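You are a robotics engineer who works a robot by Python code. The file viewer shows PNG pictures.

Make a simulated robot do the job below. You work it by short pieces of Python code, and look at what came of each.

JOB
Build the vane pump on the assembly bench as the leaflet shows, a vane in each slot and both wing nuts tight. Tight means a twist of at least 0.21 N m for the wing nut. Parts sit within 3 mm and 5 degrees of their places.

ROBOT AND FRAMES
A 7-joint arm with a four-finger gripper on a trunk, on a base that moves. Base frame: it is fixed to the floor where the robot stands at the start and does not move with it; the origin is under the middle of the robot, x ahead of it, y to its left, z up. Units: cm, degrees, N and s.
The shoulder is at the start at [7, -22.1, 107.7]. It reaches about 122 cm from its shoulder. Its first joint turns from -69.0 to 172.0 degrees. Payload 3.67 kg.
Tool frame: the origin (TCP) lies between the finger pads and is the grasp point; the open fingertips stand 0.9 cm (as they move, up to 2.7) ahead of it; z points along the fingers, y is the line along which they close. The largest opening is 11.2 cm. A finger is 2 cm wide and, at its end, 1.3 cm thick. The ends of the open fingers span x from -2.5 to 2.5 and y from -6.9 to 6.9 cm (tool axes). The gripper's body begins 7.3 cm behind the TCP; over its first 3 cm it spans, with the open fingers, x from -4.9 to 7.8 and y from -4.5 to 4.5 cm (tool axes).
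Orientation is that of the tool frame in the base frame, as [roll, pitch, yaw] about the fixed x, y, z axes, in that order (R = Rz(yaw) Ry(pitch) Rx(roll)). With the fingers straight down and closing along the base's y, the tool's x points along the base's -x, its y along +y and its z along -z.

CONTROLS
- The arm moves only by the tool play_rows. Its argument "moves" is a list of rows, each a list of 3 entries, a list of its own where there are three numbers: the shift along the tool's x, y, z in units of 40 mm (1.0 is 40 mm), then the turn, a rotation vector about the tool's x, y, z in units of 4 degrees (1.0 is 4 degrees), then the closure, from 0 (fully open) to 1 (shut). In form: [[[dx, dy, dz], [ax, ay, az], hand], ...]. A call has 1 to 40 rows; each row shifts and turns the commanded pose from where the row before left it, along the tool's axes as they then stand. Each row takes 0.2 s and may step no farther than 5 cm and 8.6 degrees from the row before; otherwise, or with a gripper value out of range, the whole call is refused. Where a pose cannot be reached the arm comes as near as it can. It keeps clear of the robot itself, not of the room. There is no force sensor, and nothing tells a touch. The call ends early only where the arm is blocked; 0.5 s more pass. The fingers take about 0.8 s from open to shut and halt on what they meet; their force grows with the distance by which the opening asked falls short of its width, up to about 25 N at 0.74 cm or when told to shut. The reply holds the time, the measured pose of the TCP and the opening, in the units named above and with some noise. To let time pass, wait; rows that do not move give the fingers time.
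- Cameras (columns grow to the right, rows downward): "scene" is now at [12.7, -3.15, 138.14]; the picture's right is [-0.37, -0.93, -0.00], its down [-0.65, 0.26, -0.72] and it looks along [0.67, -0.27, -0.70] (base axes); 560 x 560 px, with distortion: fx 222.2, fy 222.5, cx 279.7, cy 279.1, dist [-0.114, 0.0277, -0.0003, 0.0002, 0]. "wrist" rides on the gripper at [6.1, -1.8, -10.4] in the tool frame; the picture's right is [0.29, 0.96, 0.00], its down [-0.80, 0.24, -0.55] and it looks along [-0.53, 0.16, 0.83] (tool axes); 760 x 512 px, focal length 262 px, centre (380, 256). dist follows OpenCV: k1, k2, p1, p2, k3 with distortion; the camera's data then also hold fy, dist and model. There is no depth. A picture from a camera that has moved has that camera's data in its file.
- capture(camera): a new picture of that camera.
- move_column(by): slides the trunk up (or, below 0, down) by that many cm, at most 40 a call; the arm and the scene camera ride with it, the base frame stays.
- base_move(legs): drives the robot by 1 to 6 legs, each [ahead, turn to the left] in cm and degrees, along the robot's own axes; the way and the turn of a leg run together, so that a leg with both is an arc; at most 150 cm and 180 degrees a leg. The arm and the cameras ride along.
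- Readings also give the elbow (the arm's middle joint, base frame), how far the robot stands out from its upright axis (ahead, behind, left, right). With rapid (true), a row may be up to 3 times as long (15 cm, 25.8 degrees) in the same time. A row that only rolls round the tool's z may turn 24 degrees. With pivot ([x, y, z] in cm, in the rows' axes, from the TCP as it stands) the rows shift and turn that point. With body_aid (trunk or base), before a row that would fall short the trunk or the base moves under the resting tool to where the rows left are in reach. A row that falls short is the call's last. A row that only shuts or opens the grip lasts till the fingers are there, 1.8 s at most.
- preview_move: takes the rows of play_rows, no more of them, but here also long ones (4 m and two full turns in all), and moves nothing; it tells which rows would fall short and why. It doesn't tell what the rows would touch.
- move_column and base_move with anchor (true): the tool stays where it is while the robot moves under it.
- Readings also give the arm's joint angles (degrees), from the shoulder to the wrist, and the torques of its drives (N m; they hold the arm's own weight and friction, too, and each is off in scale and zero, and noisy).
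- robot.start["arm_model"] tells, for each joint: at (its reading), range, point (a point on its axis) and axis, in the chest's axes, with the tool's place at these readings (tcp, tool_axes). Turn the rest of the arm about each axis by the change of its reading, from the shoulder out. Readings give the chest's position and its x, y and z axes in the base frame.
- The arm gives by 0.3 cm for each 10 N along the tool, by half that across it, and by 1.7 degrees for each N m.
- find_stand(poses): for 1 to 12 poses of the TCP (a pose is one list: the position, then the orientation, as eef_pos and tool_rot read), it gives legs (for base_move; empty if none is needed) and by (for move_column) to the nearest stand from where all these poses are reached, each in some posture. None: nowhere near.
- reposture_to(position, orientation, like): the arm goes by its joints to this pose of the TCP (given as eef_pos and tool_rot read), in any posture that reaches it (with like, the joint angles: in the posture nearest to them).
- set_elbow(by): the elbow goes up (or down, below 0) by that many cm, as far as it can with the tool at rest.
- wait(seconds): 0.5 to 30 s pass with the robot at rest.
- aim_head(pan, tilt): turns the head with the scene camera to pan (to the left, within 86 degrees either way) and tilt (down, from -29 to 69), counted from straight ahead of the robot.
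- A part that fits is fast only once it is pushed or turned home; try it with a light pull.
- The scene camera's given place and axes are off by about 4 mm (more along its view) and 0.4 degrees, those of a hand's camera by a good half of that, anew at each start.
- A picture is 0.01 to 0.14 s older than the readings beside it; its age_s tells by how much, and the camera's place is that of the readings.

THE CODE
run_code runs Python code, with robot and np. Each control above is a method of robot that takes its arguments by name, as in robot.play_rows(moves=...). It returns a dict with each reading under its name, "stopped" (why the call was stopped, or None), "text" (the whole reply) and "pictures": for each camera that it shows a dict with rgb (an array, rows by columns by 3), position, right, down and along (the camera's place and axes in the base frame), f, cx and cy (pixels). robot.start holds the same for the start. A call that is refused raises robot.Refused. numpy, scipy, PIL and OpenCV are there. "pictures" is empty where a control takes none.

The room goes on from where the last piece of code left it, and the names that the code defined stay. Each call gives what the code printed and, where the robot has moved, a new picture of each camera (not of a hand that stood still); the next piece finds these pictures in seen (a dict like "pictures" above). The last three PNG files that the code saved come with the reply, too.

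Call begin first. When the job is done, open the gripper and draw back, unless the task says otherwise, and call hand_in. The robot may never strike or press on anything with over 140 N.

Request:
begin()

```text
The code runs in /workdir/runs/start0.
t: 0.0
eef_pos: [42.73, -58.98, 116.44]
tool_rot: [-180.0, 0.0, -180.0]
width: 11.21
joint angles: [169.6, -3.1, -52.6, 115.2, 11.6, -61.4, -57.6]
joint torques: [14.75, -12.95, -2.86, -20.33, 0.07, -0.08, 0.05]
elbow: [18.64, -22.12, 158.51]
trunk travel left (down, up): [-52.5, 31.5]
robot x, y, heading: [-0.11, 0.27, 0.1]
stands out: [49.1, 28.0, 30.0, 66.7]
chest position: [-0.04, -0.04, 107.78]
chest axes: [[1.0, 0.0, -0.0001], [0.0, 1.0, 0.0004], [0.0001, -0.0004, 1.0]]
head pan, tilt: [-21.9, 44.1]
at 0 s; pictures: scene, wrist
```

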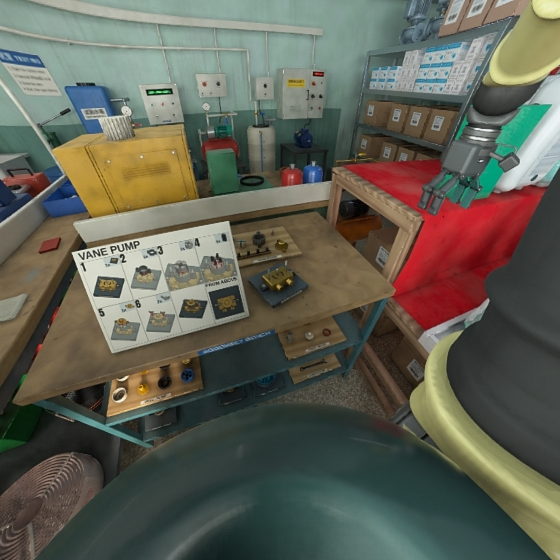

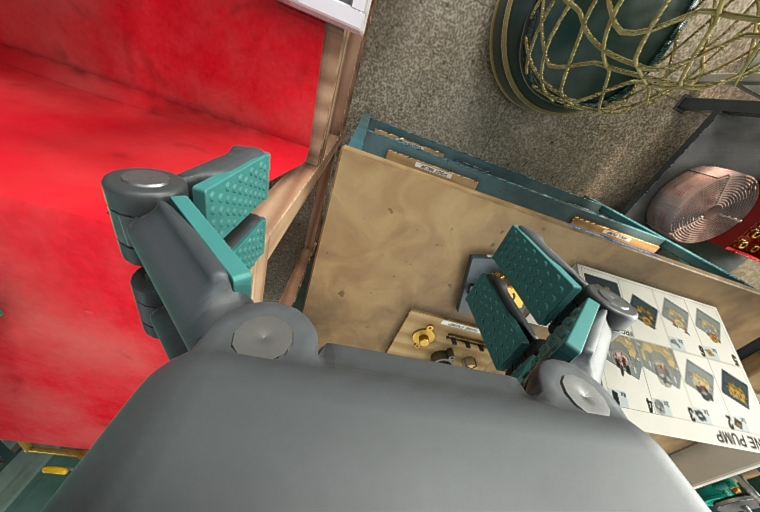

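```python
import numpy as np, cv2
from PIL import Image
s=robot.start
for k,v in s.items():
    if k!='pictures': print(k,v)
for c,p in s['pictures'].items():
    print(c,{k:v for k,v in p.items() if k!='rgb'})
im=s['pictures']['scene']['rgb']
Image.fromarray(im[190:420,50:400]).resize((1400,920),Image.LANCZOS).save('a.png')
```

```text
stopped None
text t: 0.0
eef_pos: [42.73, -58.98, 116.44]
tool_rot: [-180.0, 0.0, -180.0]
width: 11.21
joint angles: [169.6, -3.1, -52.6, 115.2, 11.6, -61.4, -57.6]
joint torques: [14.75, -12.95, -2.86, -20.33, 0.07, -0.08, 0.05]
elbow: [18.64, -22.12, 158.51]
trunk travel left (down, up): [-52.5, 31.5]
robot x, y, heading: [-0.11, 0.27, 0.1]
stands out: [49.1, 28.0, 30.0, 66.7]
chest position: [-0.04, -0.04, 107.78]
chest axes: [[1.0, 0.0, -0.0001], [0.0, 1.0, 0.0004], [0.0001, -0.0004, 1.0]]
head pan, tilt: [-21.9, 44.1]
t 0.0
eef_pos [42.73, -58.98, 116.44]
tool_rot [-180.0, 0.0, -180.0]
width 11.21
joint angles [169.6, -3.1, -52.6, 115.2, 11.6, -61.4, -57.6]
joint torques [14.75, -12.95, -2.86, -20.33, 0.07, -0.08, 0.05]
elbow [18.64, -22.12, 158.51]
trunk travel left (down, up) [-52.5, 31.5]
robot x, y, heading [-0.11, 0.27, 0.1]
stands out [49.1, 28.0, 30.0, 66.7]
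chest position [-0.04, -0.04, 107.78]
chest axes [[1.0, 0.0, -0.0001], [0.0, 1.0, 0.0004], [0.0001, -0.0004, 1.0]]
head pan, tilt [-21.9, 44.1]
arm_model {'at': [169.6, -3.11, -52.63, 115.2, 11.64, -61.36, -57.61], 'range': [[-66.0, 170.0], [-23.0, 147.0], [-147.0, 147.0], [2.0, 144.0], [-164.0, 164.0], [-115.0, 115.0], [-172.0, 172.0]], 'point': [[6.99, -13.57, 0.01], [6.99, -22.1, 0.02], [9.8, -21.25, 15.34], [18.57, -22.16, 50.84], [27.34, -34.6, 46.64], [42.7, -58.8, 31.02], [42.7, -58.8, 25.52]], 'axis': [[0.0, -1.0, 0.0004], [0.9836, -0.0001, -0.1805], [0.1802, 0.0547, 0.9821], [0.7757, 0.606, -0.1761], [0.4705, -0.7414, -0.4785], [-0.8446, -0.5354, -0.001], [0.0014, -0.0003, -1.0]], 'slides': [False, False, False, False, False, False, False], 'tcp': [42.73, -58.81, 8.87], 'tool_axes': [[-1.0, 0.0003, -0.0014], [0.0003, 1.0, -0.0003], [0.0014, -0.0003, -1.0]]}
scene {'position': array([ 12.7 ,  -3.15, 138.14]), 'right': array([-3.727e-01, -9.279e-01, -3.000e-04]), 'down': array([-0.6459,  0.2597, -0.7179]), 'along': array([ 0.6663, -0.2674, -0.6961]), 'f': 222.2, 'cx': 279.7, 'cy': 279.1, 'fy': 222.5, 'dist': array([-0.114 ,  0.0277, -0.0003,  0.0002,  0.    ]), 'model': 'radial', 'age_s': 0.031}
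wrist {'position': array([ 36.7 , -60.77, 126.89]), 'right': array([-2.878e-01,  9.577e-01, -9.000e-04]), 'down': array([0.7963, 0.2399, 0.5552]), 'along': array([ 0.5319,  0.1591, -0.8317]), 'f': 262.0, 'cx': 380.0, 'cy': 256.0, 'age_s': 0.027}
at 0 s; pictures: a.png
```

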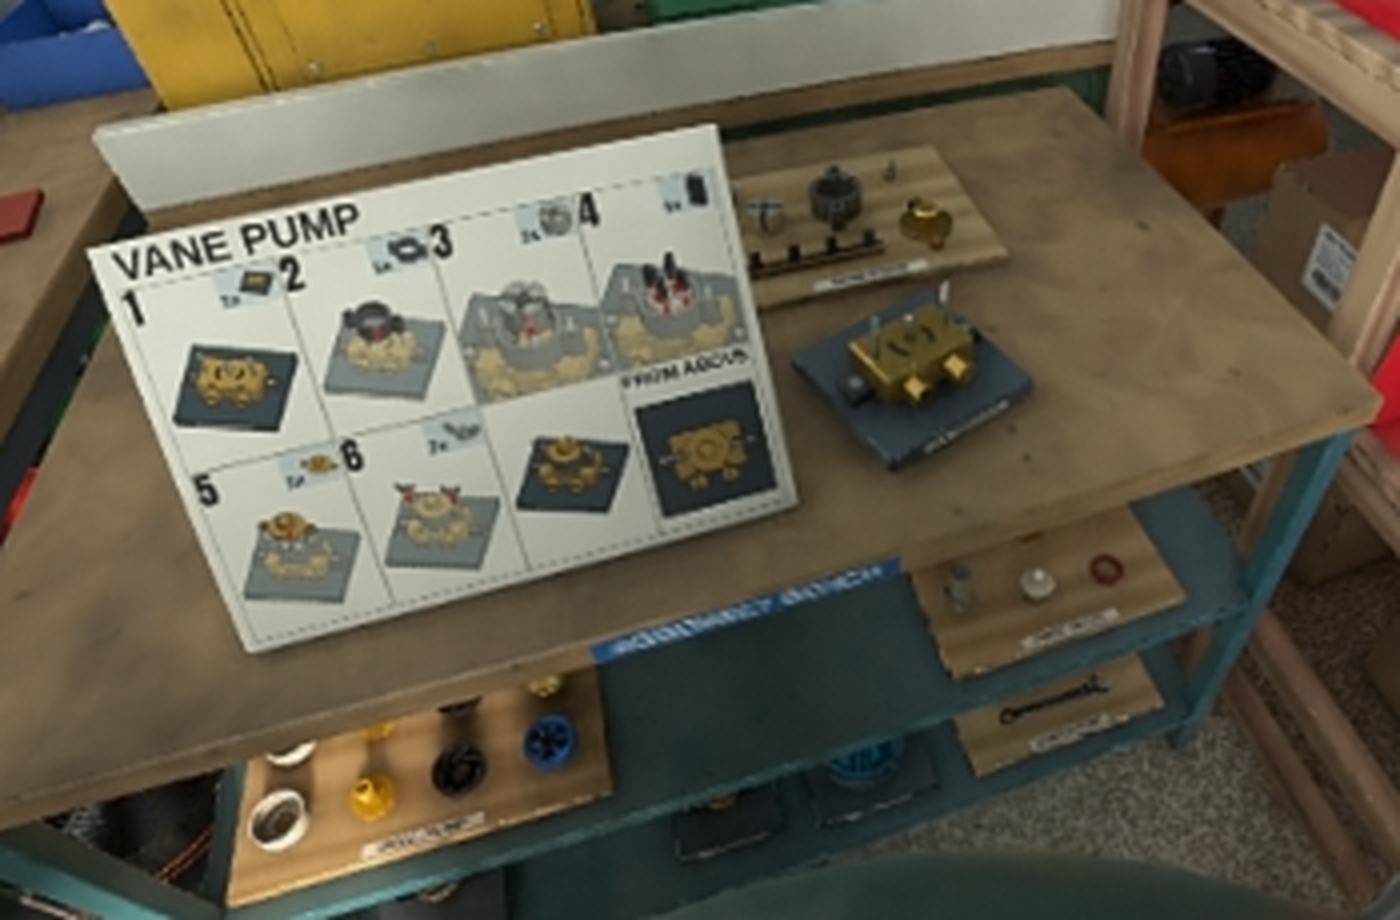

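```python
from scipy.spatial.transform import Rotation as Rot
np.set_printoptions(precision=3,suppress=True)
def ray(p,u,v):
    if 'dist' in p and p['dist'] is not None:
        K=np.array([[p['f'],0,p['cx']],[0,p.get('fy',p['f']),p['cy']],[0,0,1.]])
        x,y=cv2.undistortPointsIter(np.array([[[u,v]]],float),K,np.array(p['dist'],float),None,None,(3,100,1e-9))[0,0]
    else:
        x,y=(u-p['cx'])/p['f'],(v-p['cy'])/p['f']
    d=x*np.array(p['right'])+y*np.array(p['down'])+np.array(p['along'])
    return np.array(p['position'],float),d/np.linalg.norm(d)
def proj(p,P):
    P=np.atleast_2d(np.array(P,float))-p['position']
    c=np.stack([P@p['right'],P@p['down'],P@p['along']],1)
    if 'dist' in p and p['dist'] is not None:
        K=np.array([[p['f'],0,p['cx']],[0,p.get('fy',p['f']),p['cy']],[0,0,1.]])
        return cv2.projectPoints(c,np.zeros(3),np.zeros(3),K,np.array(p['dist'],float))[0][:,0]
    return np.stack([p['cx']+p['f']*c[:,0]/c[:,2],p['cy']+p['f']*c[:,1]/c[:,2]],1)
def onz(p,u,v,z):
    o,d=ray(p,u,v); return o+d*(z-o[2])/d[2]
def tri(obs):
    A=np.zeros((3,3));b=np.zeros(3)
    for p,u,v in obs:
        o,d=ray(p,u,v);M=np.eye(3)-np.outer(d,d);A+=M;b+=M@o
    X=np.linalg.solve(A,b)
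    return X,[np.round(proj(p,X)[0]-[u,v],1) for p,u,v in obs]
S0=s['pictures']['scene'];W0=s['pictures']['wrist']
print(tri([(S0,394,290),(W0,343,146)]))
print(tri([(S0,301,254),(W0,411,310)]))
print(tri([(S0,281,245),(W0,424,338)]))
for z in (70,75,80):
  print(z,[onz(S0,*uv,z) for uv in [(394,290),(14,402),(316,212),(278,281),(260,245),(112,353),(249,316)]])
```

```text
(array([ 47.921, -64.148,  78.324]), [array([0.8, 0.6]), array([0.3, 2.3])])
(array([ 79.742, -39.793,  79.873]), [array([-0.2, -0.6]), array([ 0.1, -1.1])])
(array([ 87.099, -33.549,  81.328]), [array([-0.2, -0.5]), array([ 0. , -0.9])])
70 [array([ 53.256, -72.562,  70.   ]), array([58.307, 65.431, 70.   ]), array([127.309, -74.652,  70.   ]), array([ 77.095, -28.193,  70.   ]), array([105.636, -29.302,  70.   ]), array([65.464, 38.431, 70.   ]), array([ 63.682, -11.1  ,  70.   ])]
75 [array([ 50.28 , -67.468,  75.   ]), array([54.961, 60.398, 75.   ]), array([118.9  , -69.406,  75.   ]), array([ 72.37 , -26.355,  75.   ]), array([ 98.817, -27.383,  75.   ]), array([61.592, 35.379, 75.   ]), array([ 59.941, -10.516,  75.   ])]
80 [array([ 47.304, -62.375,  80.   ]), array([51.614, 55.366, 80.   ]), array([110.49 , -64.159,  80.   ]), array([ 67.645, -24.518,  80.   ]), array([ 91.997, -25.464,  80.   ]), array([57.72 , 32.328, 80.   ]), array([56.2  , -9.933, 80.   ])]
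at 0 s; pictures: none, as the robot has not moved
```

```python
def ony(p,u,v,y):
    o,d=ray(p,u,v); return o+d*(y-o[1])/d[1]
a=onz(S0,112,353,78.3);b=onz(S0,249,316,78.3);print(a,b)
print(ony(S0,72,251,a[1]),ony(S0,229,221,b[1]))
def Rof(rpy): return Rot.from_euler('xyz',rpy,degrees=True).as_matrix()
def rpy(R): return Rot.from_matrix(R).as_euler('xyz',degrees=True)
class St: pass
st=St(); st.p=np.array(s['eef_pos'],float); st.R=Rof(s['tool_rot']); st.g=0.0; st.last=s
def Rdown(yaw):
    # fingers down; yaw = direction of tool x in base (deg); 180 = start
    return Rof([180,0,yaw])
def mkrows(p0,R0,p1,R1,g,step=3.0,astep=7.0,n=None):
    rv=Rot.from_matrix(R0.T@R1).as_rotvec()
    ang=np.degrees(np.linalg.norm(rv))
    if n is None: n=max(1,int(np.ceil(np.linalg.norm(p1-p0)/step-1e-9)),int(np.ceil(ang/astep-1e-9)))
    rows=[];R=R0.copy()
    for i in range(n):
        d=R.T@(p1-p0)/n
        rows.append([list(map(float,d/4)),list(map(float,np.degrees(rv)/n/4)),float(g)])
        R=R@Rot.from_rotvec(rv/n).as_matrix()
    return rows
def show(r):
    print('t',r['t'],'pos',r['eef_pos'],'rot',r['tool_rot'],'w',r['width'],'q',r['joint angles'],'stop',r['stopped'])
def play(rows,quiet=False,**kw):
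    for i in range(0,len(rows),40):
        ch=rows[i:i+40]
        r=robot.play_rows(moves=ch,**kw); st.last=r
        for d,a,g in ch:
            st.p=st.p+st.R@np.array(d)*4; st.R=st.R@Rot.from_rotvec(np.radians(np.array(a)*4)).as_matrix(); st.g=g
        if r['stopped']:
            print('STOPPED',r['text']); sync(r); break
    if not quiet: show(r)
    return r
def sync(r=None):
    r=r or st.last
    st.p=np.array(r['eef_pos'],float); st.R=Rof(r['tool_rot']); st.last=r
def go(p=None,R=None,g=None,step=3.0,astep=7.0,n=None,quiet=False,**kw):
    p=st.p if p is None else np.array(p,float); R=st.R if R is None else R; g=st.g if g is None else g
    return play(mkrows(st.p,st.R,p,R,g,step,astep,n),quiet=quiet,**kw)
def prev(p,R):
    r=robot.preview_move(moves=mkrows(st.p,st.R,np.array(p,float),R,st.g,step=8,astep=15)); print(r['text']); return r
prev([55,-30,115],Rdown(180))
prev([55,10,112],Rdown(180))
prev([70,-25,95],Rdown(180))
prev([95,-25,85],Rdown(180))
```

```text
[59.037 33.366 78.3  ] [ 57.472 -10.131  78.3  ]
[ 76.597  33.366 104.692] [ 65.774 -10.131 109.059]
would fall short: row 2, 3, 4 (row 2: the arm would meet the robot's body; short by 0.9 cm and 0.0 degrees; another posture of the arm reaches the last pose; with body_aid the robot looks for a place from which the rows are in reach)
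would fall short: row 2, 3, 4, 5, 6, 7, 8, 9 (row 2: the arm would meet the robot's body; short by 4.6 cm and 0.0 degrees; another posture of the arm reaches the last pose; with body_aid the robot looks for a place from which the rows are in reach)
every row is in reach
every row is in reach
at 0 s; pictures: scene, wrist
```

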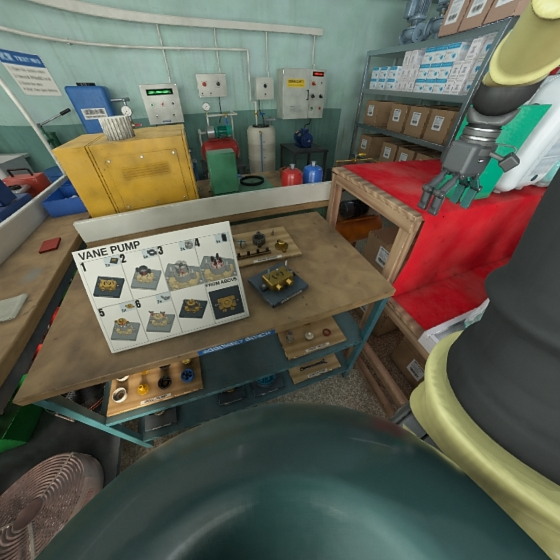

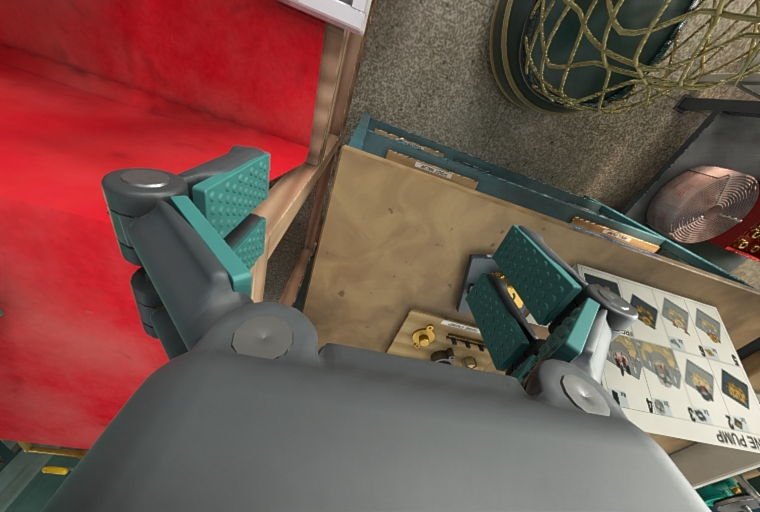

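```python
r=go([70,-42,108],Rdown(180))
r=go([73,-28,98],Rdown(180))
print(r['text'])
```

```text
t 2.9 pos [70.01, -41.99, 108.05] rot [-179.9, -0.2, 179.9] w 11.21 q [149.2, -10.8, -34.3, 100.3, 28.6, -61.6, -41.1] stop None
t 4.6 pos [72.83, -27.96, 98.44] rot [-179.8, -0.1, 179.9] w 11.21 q [147.6, -12.6, -18.0, 104.0, 26.2, -50.2, -26.5] stop None
t: 4.6
eef_pos: [72.83, -27.96, 98.44]
tool_rot: [-179.8, -0.1, 179.9]
width: 11.21
joint angles: [147.6, -12.6, -18.0, 104.0, 26.2, -50.2, -26.5]
joint torques: [31.33, 4.48, -6.03, -16.6, 0.14, 0.0, 0.01]
elbow: [37.19, -11.74, 148.89]
joints allow a turn about the tool's z of: [0.0, -210.0]
trunk travel left (down, up): [-52.5, 31.5]
robot x, y, heading: [-0.11, 0.27, 0.1]
stands out: [79.7, 28.0, 30.0, 35.8]
chest position: [-0.04, 0.01, 107.75]
chest axes: [[1.0, -0.0001, -0.0001], [0.0001, 1.0, -0.0001], [0.0001, 0.0001, 1.0]]
head pan, tilt: [-21.9, 44.1]
at 5 s; pictures: scene, wrist
```

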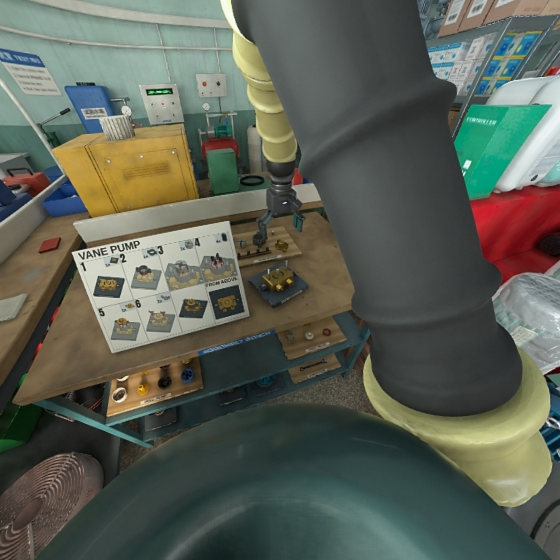

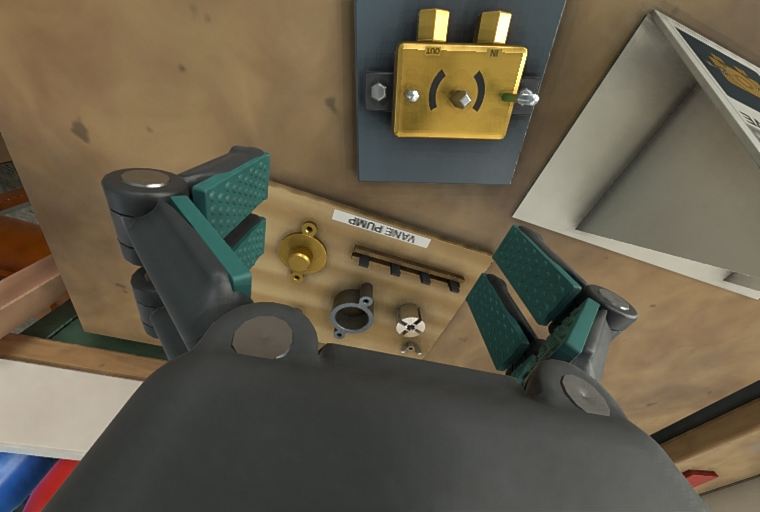

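```python
W1=seen['wrist'];S1=seen['scene']
print(tri([(S1,249,316),(W1,655,10),(W0,578,265)]))
print(onz(W1,513,216,78.3),onz(W1,760,297,78.3))
CAM_P=np.array([6.1,-1.8,-10.4])
Rm=Rof(r['tool_rot']);pm=np.array(r['eef_pos'])
CAM_R=Rm.T@np.stack([W1['right'],W1['down'],W1['along']],1); print(CAM_R, Rm.T@(W1['position']-pm))
Rm=Rof(s['tool_rot']);pm=np.array(s['eef_pos'])
print(Rm.T@np.stack([W0['right'],W0['down'],W0['along']],1), Rm.T@(W0['position']-pm))
r=robot.wait(seconds=0.5);show(r)
# candidate
Rl=Rot.from_euler('y',-45,degrees=True).as_matrix()@Rdown(180)
print(Rl, rpy(Rl))
for cam in ([45,8,108],[42,8,106]):
    p=np.array(cam)-Rl@CAM_P; print(p); prev(p,Rl)
```

```text
(array([56.066, -9.928, 80.319]), [array([ 0.1, -0.4]), array([1. , 1.8]), array([-0. , -0.9])])
[75.662 -9.652 78.3  ] [76.669 34.71  78.3  ]
[[ 0.289 -0.796 -0.531]
 [ 0.957  0.239  0.161]
 [-0.001 -0.555  0.832]] [  5.905  -1.896 -10.323]
[[ 0.288 -0.796 -0.532]
 [ 0.958  0.24   0.159]
 [ 0.001 -0.555  0.832]] [  6.03  -1.79 -10.45]
t 5.1 pos [72.83, -28.01, 98.46] rot [180.0, 0.0, 180.0] w 11.21 q [147.6, -12.5, -17.9, 104.0, 26.2, -50.2, -26.6] stop None
[[-0.707 -0.     0.707]
 [ 0.     1.     0.   ]
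 [-0.707  0.    -0.707]] [180.  45. 180.]
[ 56.667   9.8   104.959]
every row is in reach
[ 53.667   9.8   102.959]
every row is in reach
at 5 s; pictures: scene, wrist
```

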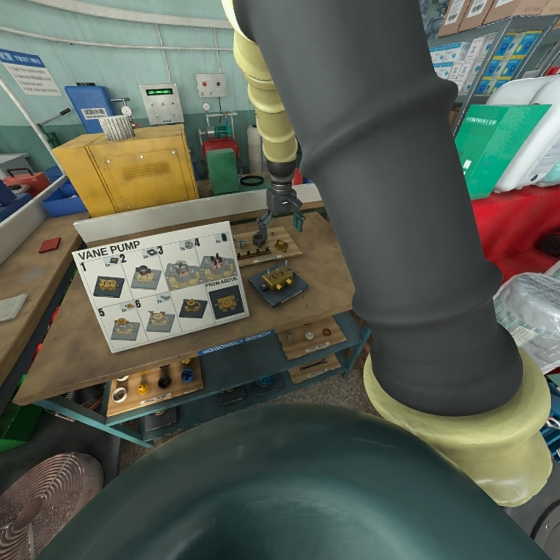

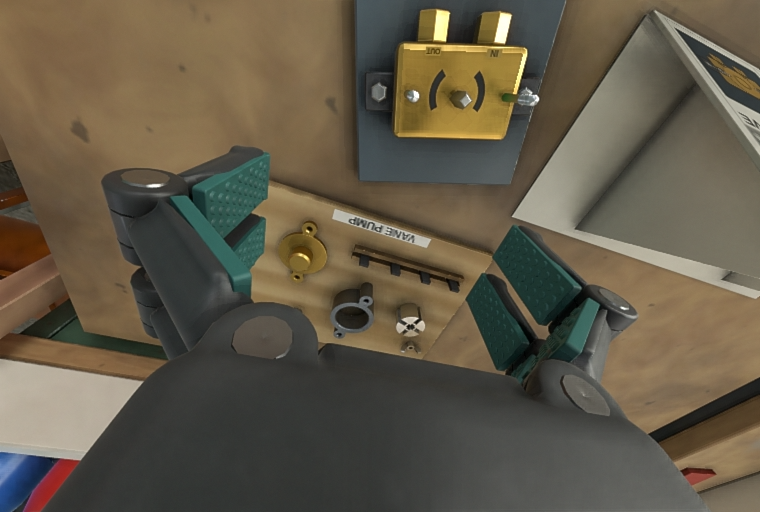

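```python
r=robot.set_elbow(by=-12);print(r['text'])
sync(r)
p1=np.array([55,-24,106.]);
prev(p1,Rl)
r=go(p1,Rl)
prev([53,0,103],Rl)
```

```text
t: 8.4
eef_pos: [72.8, -27.94, 98.45]
tool_rot: [180.0, 0.0, 180.0]
width: 11.21
joint angles: [140.2, 39.7, 34.3, 104.0, -56.3, -67.1, 38.7]
joint torques: [30.49, -14.67, 13.07, -13.16, -0.01, -0.05, 0.05]
elbow: [35.92, -53.69, 137.22]
trunk travel left (down, up): [-52.5, 31.5]
robot x, y, heading: [-0.11, 0.27, 0.1]
stands out: [79.3, 28.0, 30.0, 63.6]
chest position: [0.03, -0.0, 107.63]
chest axes: [[1.0, 0.0, 0.0001], [0.0, 1.0, -0.0004], [-0.0001, 0.0004, 1.0]]
head pan, tilt: [-21.9, 44.1]
would fall short: row 3 (row 3: joint 4 at its end (1 is at the shoulder); short by 1.7 cm and 4.0 degrees; the last pose is in reach with the trunk moved by -10.0 cm; with body_aid the robot looks for a place from which the rows are in reach)
t 10.2 pos [56.98, -24.54, 105.23] rot [179.9, 40.7, 179.8] w 11.21 q [159.5, 58.4, 35.9, 143.8, -105.3, -61.2, 82.5] stop None
would fall short: row 1, 2 (row 1: joint 4 at its end (1 is at the shoulder); short by 4.1 cm and 0.0 degrees; another posture of the arm reaches the last pose; with body_aid the robot looks for a place from which the rows are in reach)
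at 10 s; pictures: scene, wrist
```

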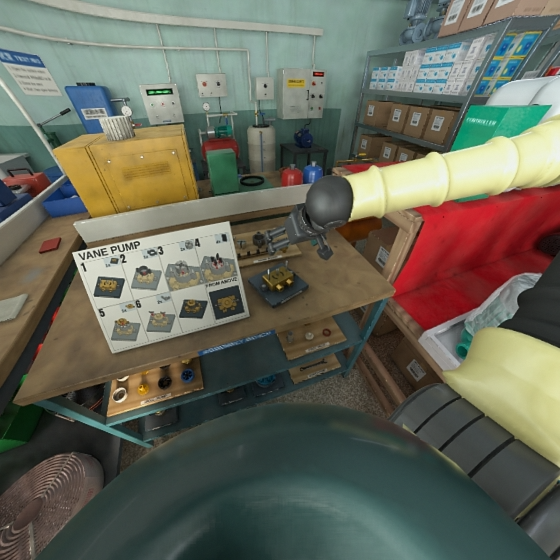

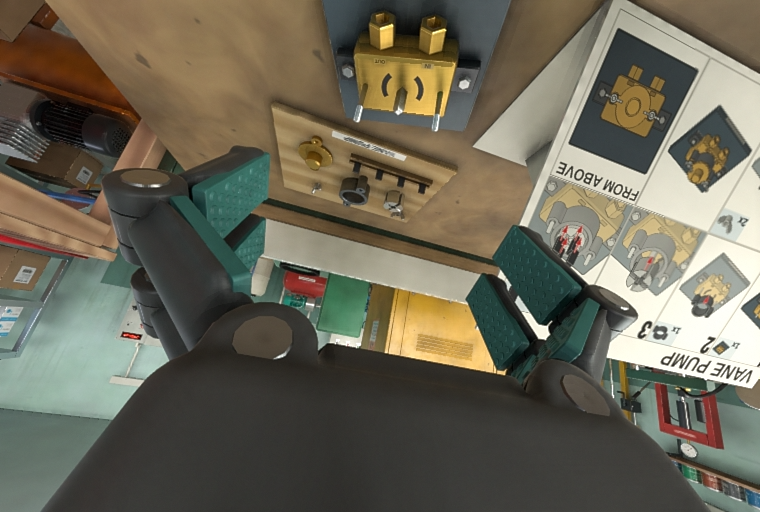

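```python
print(r['text']); print([k for k in r])
sync(r)
Rl=Rot.from_euler('y',-35,degrees=True).as_matrix()@Rdown(180)
prev([56,-10,107],Rl)
prev([56,2,107],Rl)
prev([55,2,104],Rl)
prev([55,12,104],Rl)
```

```text
t: 10.2
eef_pos: [56.98, -24.54, 105.23]
tool_rot: [179.9, 40.7, 179.8]
width: 11.21
joint angles: [159.5, 58.4, 35.9, 143.8, -105.3, -61.2, 82.5]
joint torques: [15.8, -23.21, 11.56, -11.24, -1.07, 0.11, 0.01]
elbow: [19.78, -65.16, 134.16]
out of reach, approached as far as the arm can: row 7 (row 7: joint 4 at its end (1 is at the shoulder); short by 1.9 cm and 4.0 degrees)
joints allow a turn about the tool's z of: [90.0, -250.0]
trunk travel left (down, up): [-52.5, 31.5]
robot x, y, heading: [-0.11, 0.27, 0.1]
stands out: [59.5, 28.0, 30.0, 74.3]
chest position: [-0.03, -0.07, 107.77]
chest axes: [[1.0, 0.0001, -0.0004], [-0.0001, 1.0, 0.0001], [0.0004, -0.0001, 1.0]]
head pan, tilt: [-21.9, 44.1]
['stopped', 'text', 't', 'eef_pos', 'tool_rot', 'width', 'joint angles', 'joint torques', 'elbow', 'out of reach, approached as far as the arm can', "joints allow a turn about the tool's z of", 'trunk travel left (down, up)', 'robot x, y, heading', 'stands out', 'chest position', 'chest axes', 'head pan, tilt', 'pictures']
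every row is in reach
every row is in reach
every row is in reach
every row is in reach
at 10 s; pictures: scene, wrist
```

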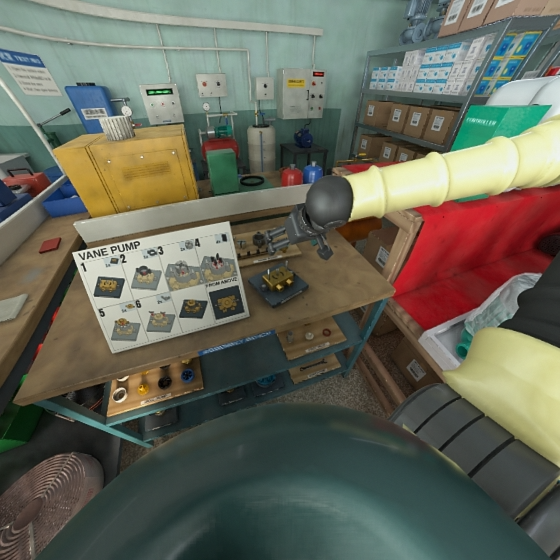

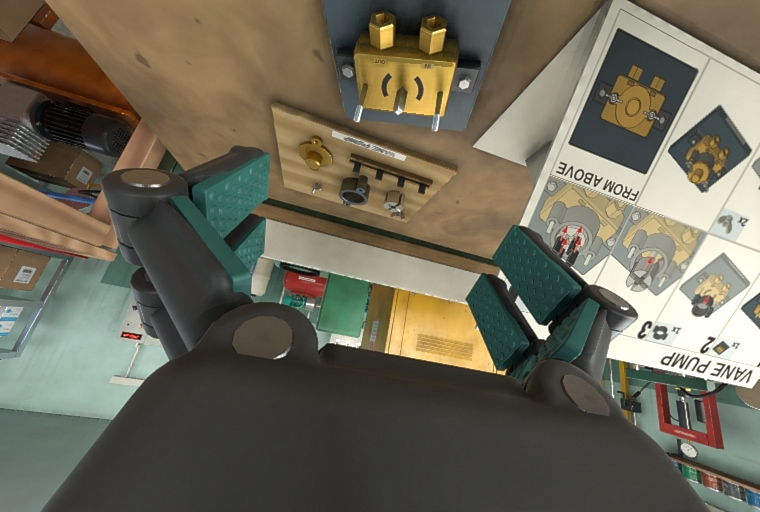

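```python
def play(rows,quiet=False,**kw):
    for i in range(0,len(rows),40):
        ch=rows[i:i+40]
        r=robot.play_rows(moves=ch,**kw); st.last=r
        for d,a,g in ch:
            st.p=st.p+st.R@np.array(d)*4; st.R=st.R@Rot.from_rotvec(np.radians(np.array(a)*4)).as_matrix(); st.g=g
        if r['stopped'] or any('out of reach' in k or 'short' in k for k in r):
            print('STOPPED',r['text']); sync(r); raise RuntimeError('stopped')
    if not quiet: show(r)
    return r
def cap(c='wrist'):
    r=robot.capture(camera=c); p=r['pictures'][c]
    p['pos']=r.get('eef_pos',st.last['eef_pos']); p['rot']=r.get('tool_rot',st.last['tool_rot']); return p
def rectify(p,O,ex,ey,w,h,ppc):
    # O: top-left corner; ex,ey unit vectors; w,h in cm
    X,Y=np.meshgrid((np.arange(int(w*ppc))+.5)/ppc,(np.arange(int(h*ppc))+.5)/ppc)
    P=np.array(O)+X[...,None]*np.array(ex)+Y[...,None]*np.array(ey)
    uv=proj(p,P.reshape(-1,3)).reshape(X.shape+(2,)).astype(np.float32)
    return cv2.remap(p['rgb'],uv[...,0],uv[...,1],cv2.INTER_CUBIC)
def crop(p,x0,y0,x1,y1,k=4,name='a.png'):
    im=p['rgb'] if isinstance(p,dict) else p
    Image.fromarray(im[y0:y1,x0:x1]).resize(((x1-x0)*k,(y1-y0)*k),Image.BICUBIC).save(name)
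go([55,-10,106],Rl)
go([55,1,104],Rl)
L1=cap()
Image.fromarray(L1['rgb'][::-1,::-1]).resize((1520,1024),Image.LANCZOS).save('a.png')
```

```text
t 11.6 pos [54.79, -9.6, 105.88] rot [-179.6, 35.2, 179.9] w 11.21 q [150.4, 37.4, 52.5, 140.5, -93.3, -61.8, 97.4] stop None
t 12.8 pos [55.03, 1.22, 103.93] rot [-179.5, 35.1, -180.0] w 11.21 q [145.7, 22.6, 58.4, 135.5, -92.6, -60.7, 108.2] stop None
at 13 s; pictures: scene, wrist, a.png
```

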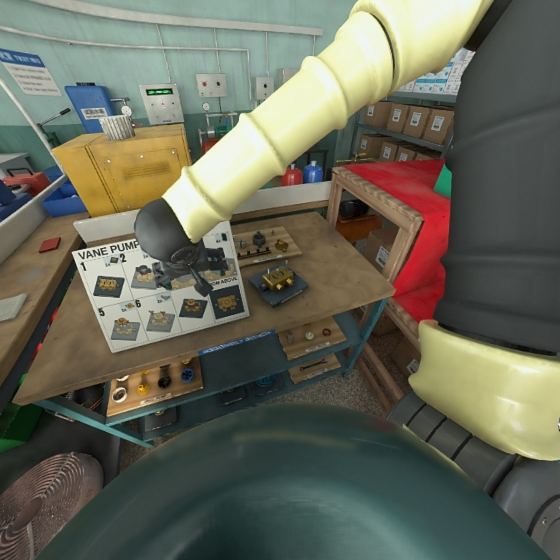

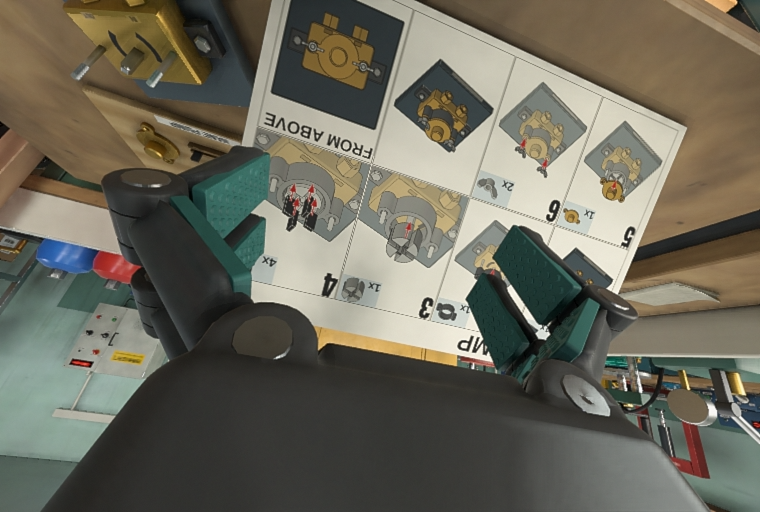

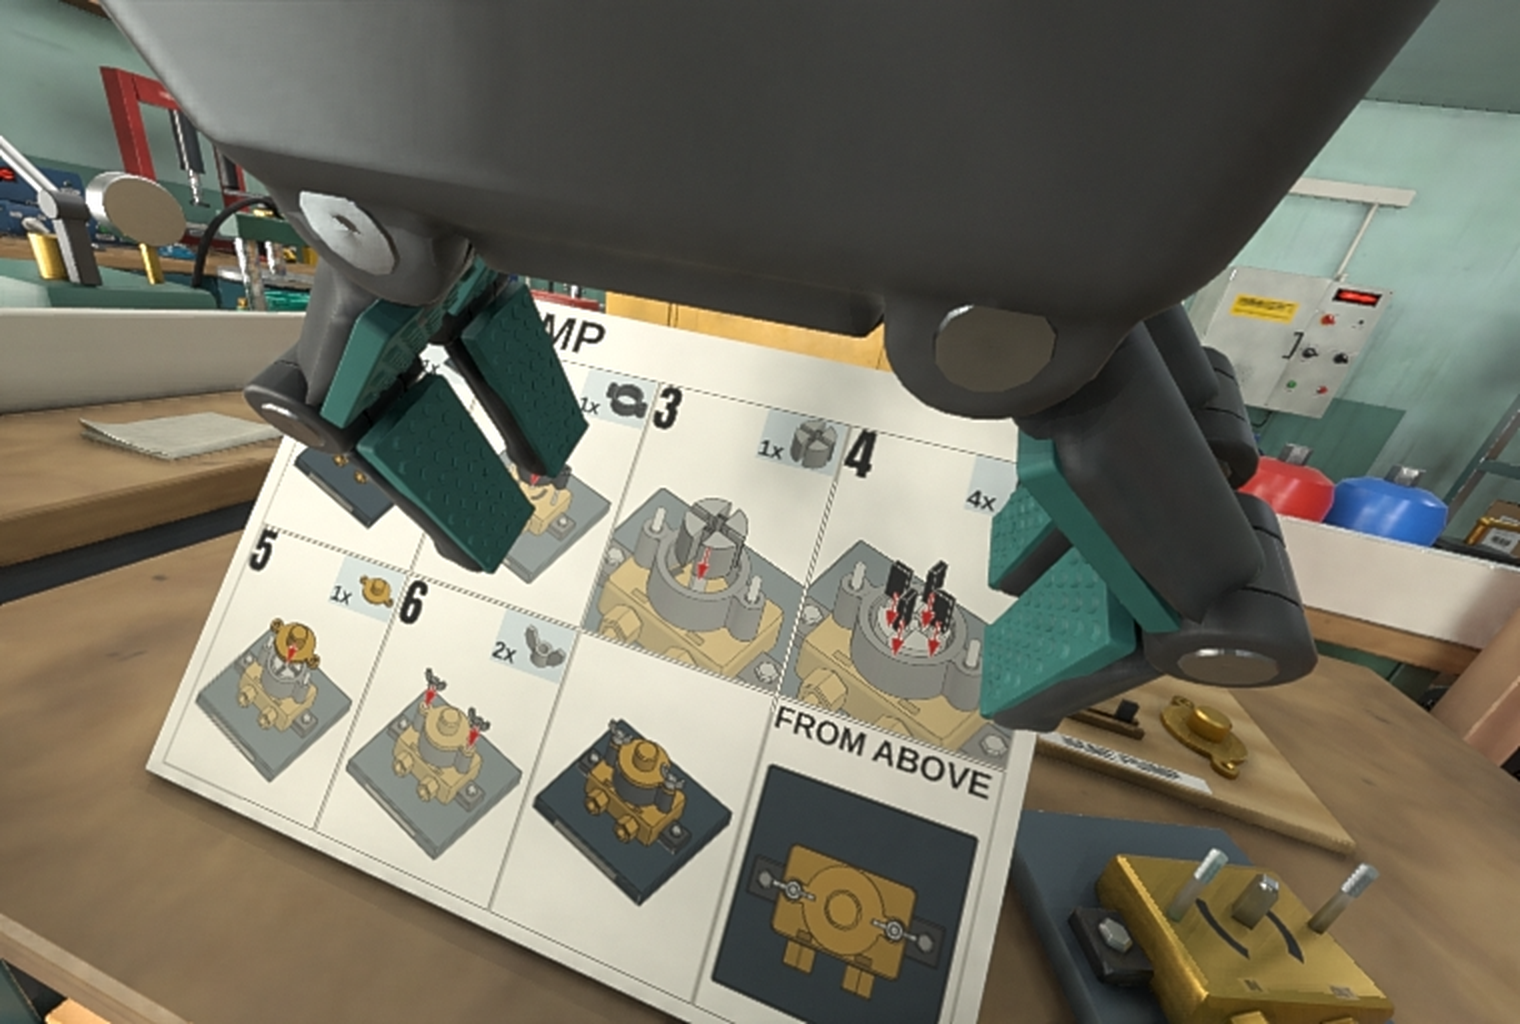

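```python
print(r['pictures'].keys())
Wp=r['pictures'].get('wrist')
if Wp is not None:
    pts=[tri([(L1,*a),(Wp,*b)]) for a,b in [((272,95),(570,142)),((374,129),(648,173)),((405,23),(697,69)),((426,309),(660,332)),((408,226),(657,251))]]
    for q in pts: print(q)
print(tri([(L1,686,127),(S0,112,353),(W0,718,305)]))
```

```text
dict_keys([])
(array([57.204, 31.894, 80.18 ]), [array([ 6.2, -2.2]), array([1. , 0.8]), array([-1.3,  2.3])])
at 13 s; pictures: none, as the robot has not moved
```

```python
go([55,11,105],Rl); L2=cap()
go([55,21,105],Rl); L3=cap()
sift=cv2.SIFT_create()
def match(a,b,mask=None):
    ka,da=sift.detectAndCompute(cv2.cvtColor(a['rgb'],cv2.COLOR_RGB2GRAY),mask)
    kb,db=sift.detectAndCompute(cv2.cvtColor(b['rgb'],cv2.COLOR_RGB2GRAY),mask)
    m=cv2.BFMatcher().knnMatch(da,db,k=2);out=[]
    for x,y in m:
        if x.distance<0.7*y.distance:
            u=ka[x.queryIdx].pt;v=kb[x.trainIdx].pt
            if np.hypot(u[0]-v[0],u[1]-v[1])<3: continue
            X,e=tri([(a,*u),(b,*v)])
            if np.abs(e).max()<2.5: out.append(X)
    return np.array(out)
P=np.vstack([match(L1,L2),match(L2,L3)])
P=P[(P[:,0]<75)&(P[:,0]>50)&(P[:,2]>81)&(P[:,1]>-10)&(P[:,1]<34)]
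A=np.c_[P[:,1],P[:,2],np.ones(len(P))];c=np.linalg.lstsq(A,P[:,0],rcond=None)[0]
for i in range(3):
    k=np.abs(A@c-P[:,0])<0.8; c=np.linalg.lstsq(A[k],P[k,0],rcond=None)[0]
print(len(P),k.sum(),c,np.std((A@c-P[:,0])[k]))
LP=c
nrm=np.array([-1,c[0],c[1]]);nrm/=np.linalg.norm(nrm)
lex=np.array([-c[0],-1,0]);lex/=np.linalg.norm(lex); ley=np.cross(lex,nrm); 
if ley[2]>0: ley=-ley
O=np.array([c@[34,109,1],34,109]);print(O,nrm,lex,ley)
Image.fromarray(rectify(L3,O,lex,ley,46,34,32)).save('a.png')
Image.fromarray(rectify(L2,O,lex,ley,46,34,32)).save('b.png')
```

```text
t 14.1 pos [54.99, 11.22, 104.67] rot [-179.7, 35.3, -179.7] w 11.21 q [143.6, 11.7, 63.8, 127.6, -88.4, -61.8, 111.1] stop None
t 15.3 pos [54.85, 21.49, 104.76] rot [-179.7, 35.2, -179.7] w 11.21 q [141.6, 1.1, 67.9, 117.8, -84.6, -63.5, 112.0] stop None
531 521 [ 0.037  0.574 10.099] 0.22718435727863387
[ 73.907  34.    109.   ] [-0.867  0.032  0.497] [-0.037 -0.999  0.   ] [-0.497  0.019 -0.868]
at 15 s; pictures: scene, wrist, a.png, b.png
```

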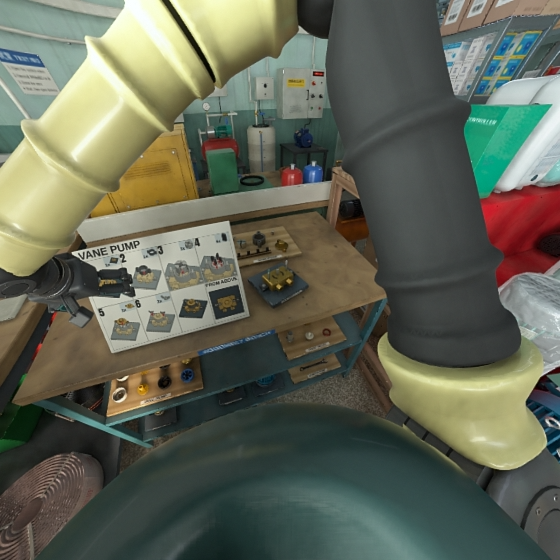

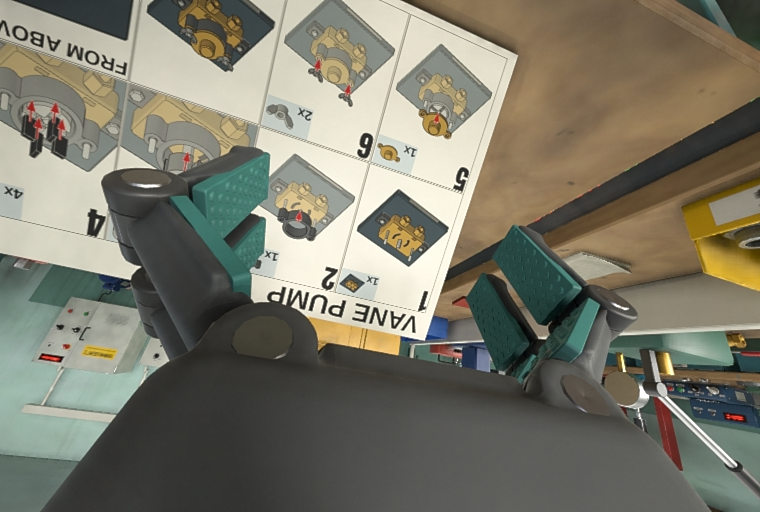

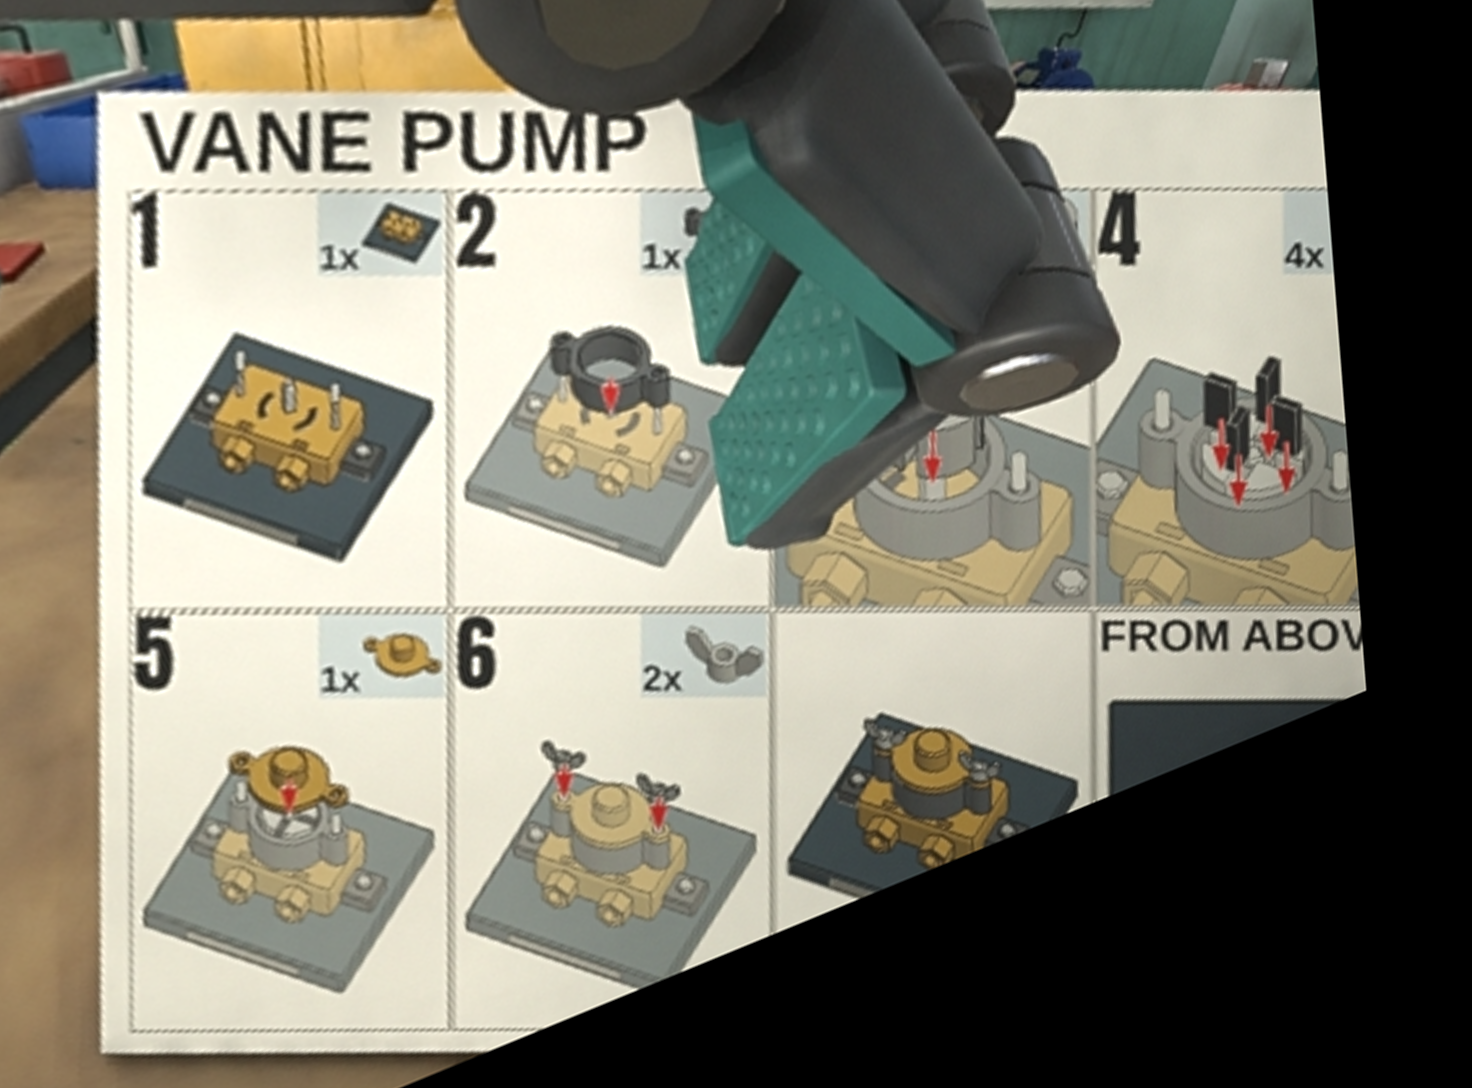

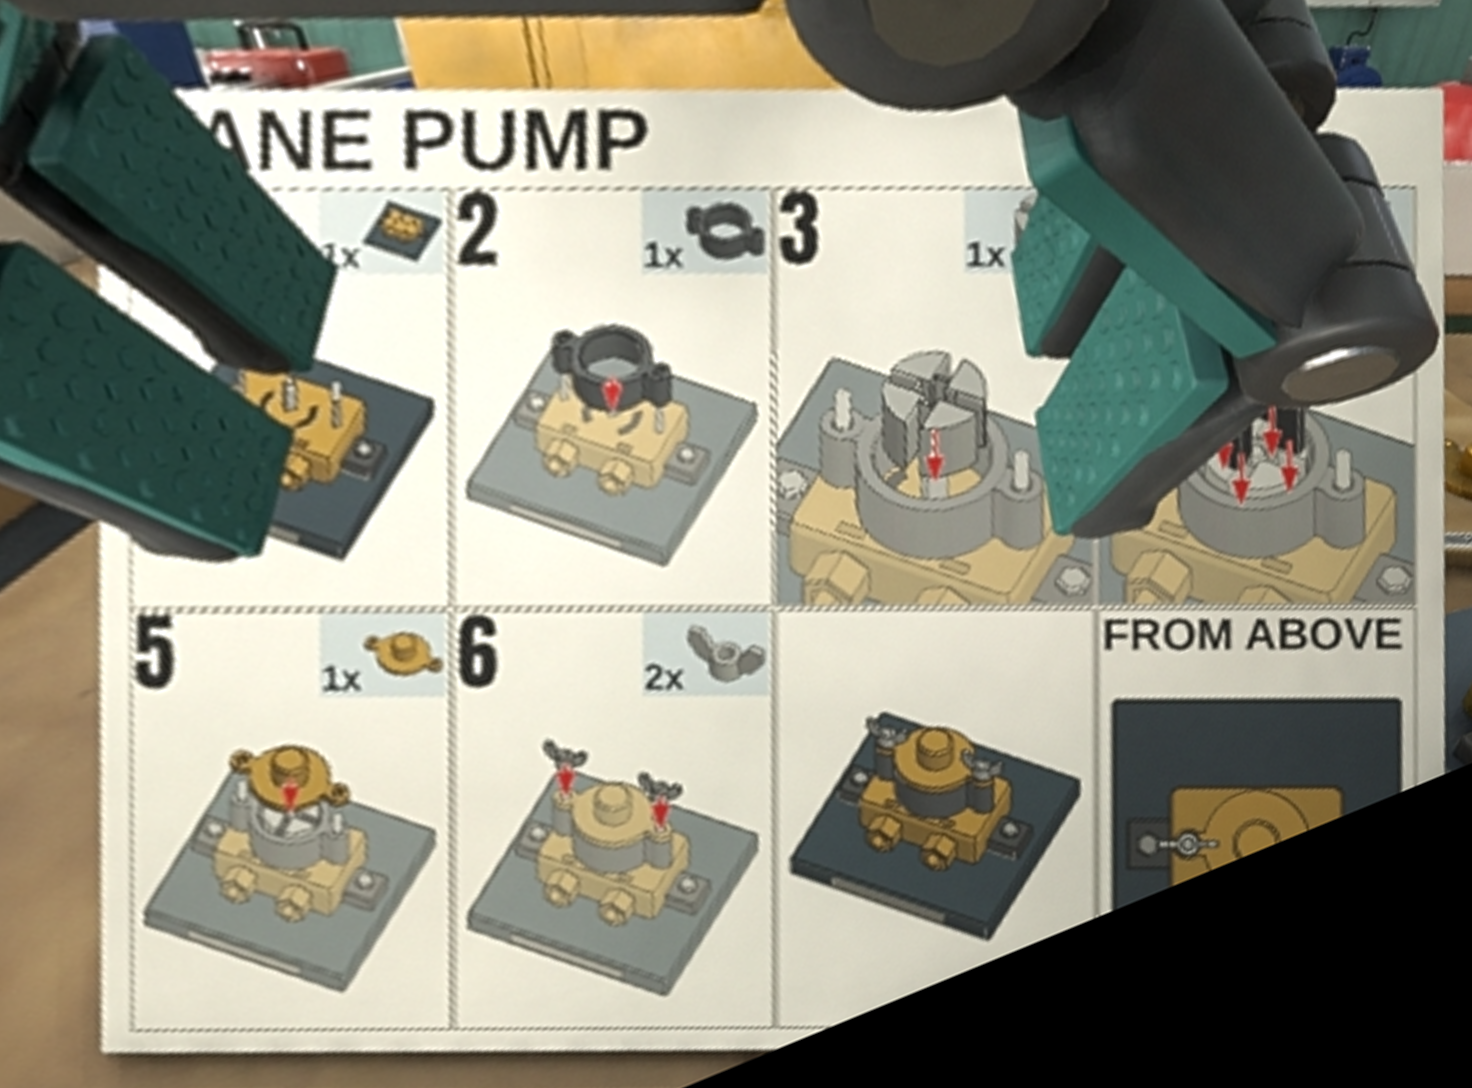

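```python
LL={}
for nm,(a,b) in dict(p2=(19,13),p3=(29.3,13.5),p4=(39.3,13.5)).items():
    C=O+a*lex+b*ley
    cam=C+17.5*nrm+np.array([0,-1.5,0])
    go(cam-Rl@CAM_P,Rl); LL[nm]=cap()
    Image.fromarray(rectify(LL[nm],O+(a-5.5)*lex+5.5*ley,lex,ley,11,14,80)).save(nm+'.png')
```

```text
t 16.5 pos [62.41, 16.29, 101.1] rot [-179.9, 35.2, -179.8] w 11.21 q [137.5, 5.5, 60.5, 117.0, -91.5, -59.2, 108.6] stop None
t 17.8 pos [61.87, 6.01, 100.86] rot [-179.9, 35.3, -179.8] w 11.21 q [139.8, 16.1, 56.0, 126.3, -96.2, -57.7, 107.5] stop None
t 19.1 pos [61.39, -3.92, 100.84] rot [180.0, 35.3, -179.8] w 11.21 q [142.9, 27.2, 50.2, 133.1, -100.3, -56.3, 103.3] stop None
at 19 s; pictures: scene, wrist, p2.png, p3.png, p4.png
```

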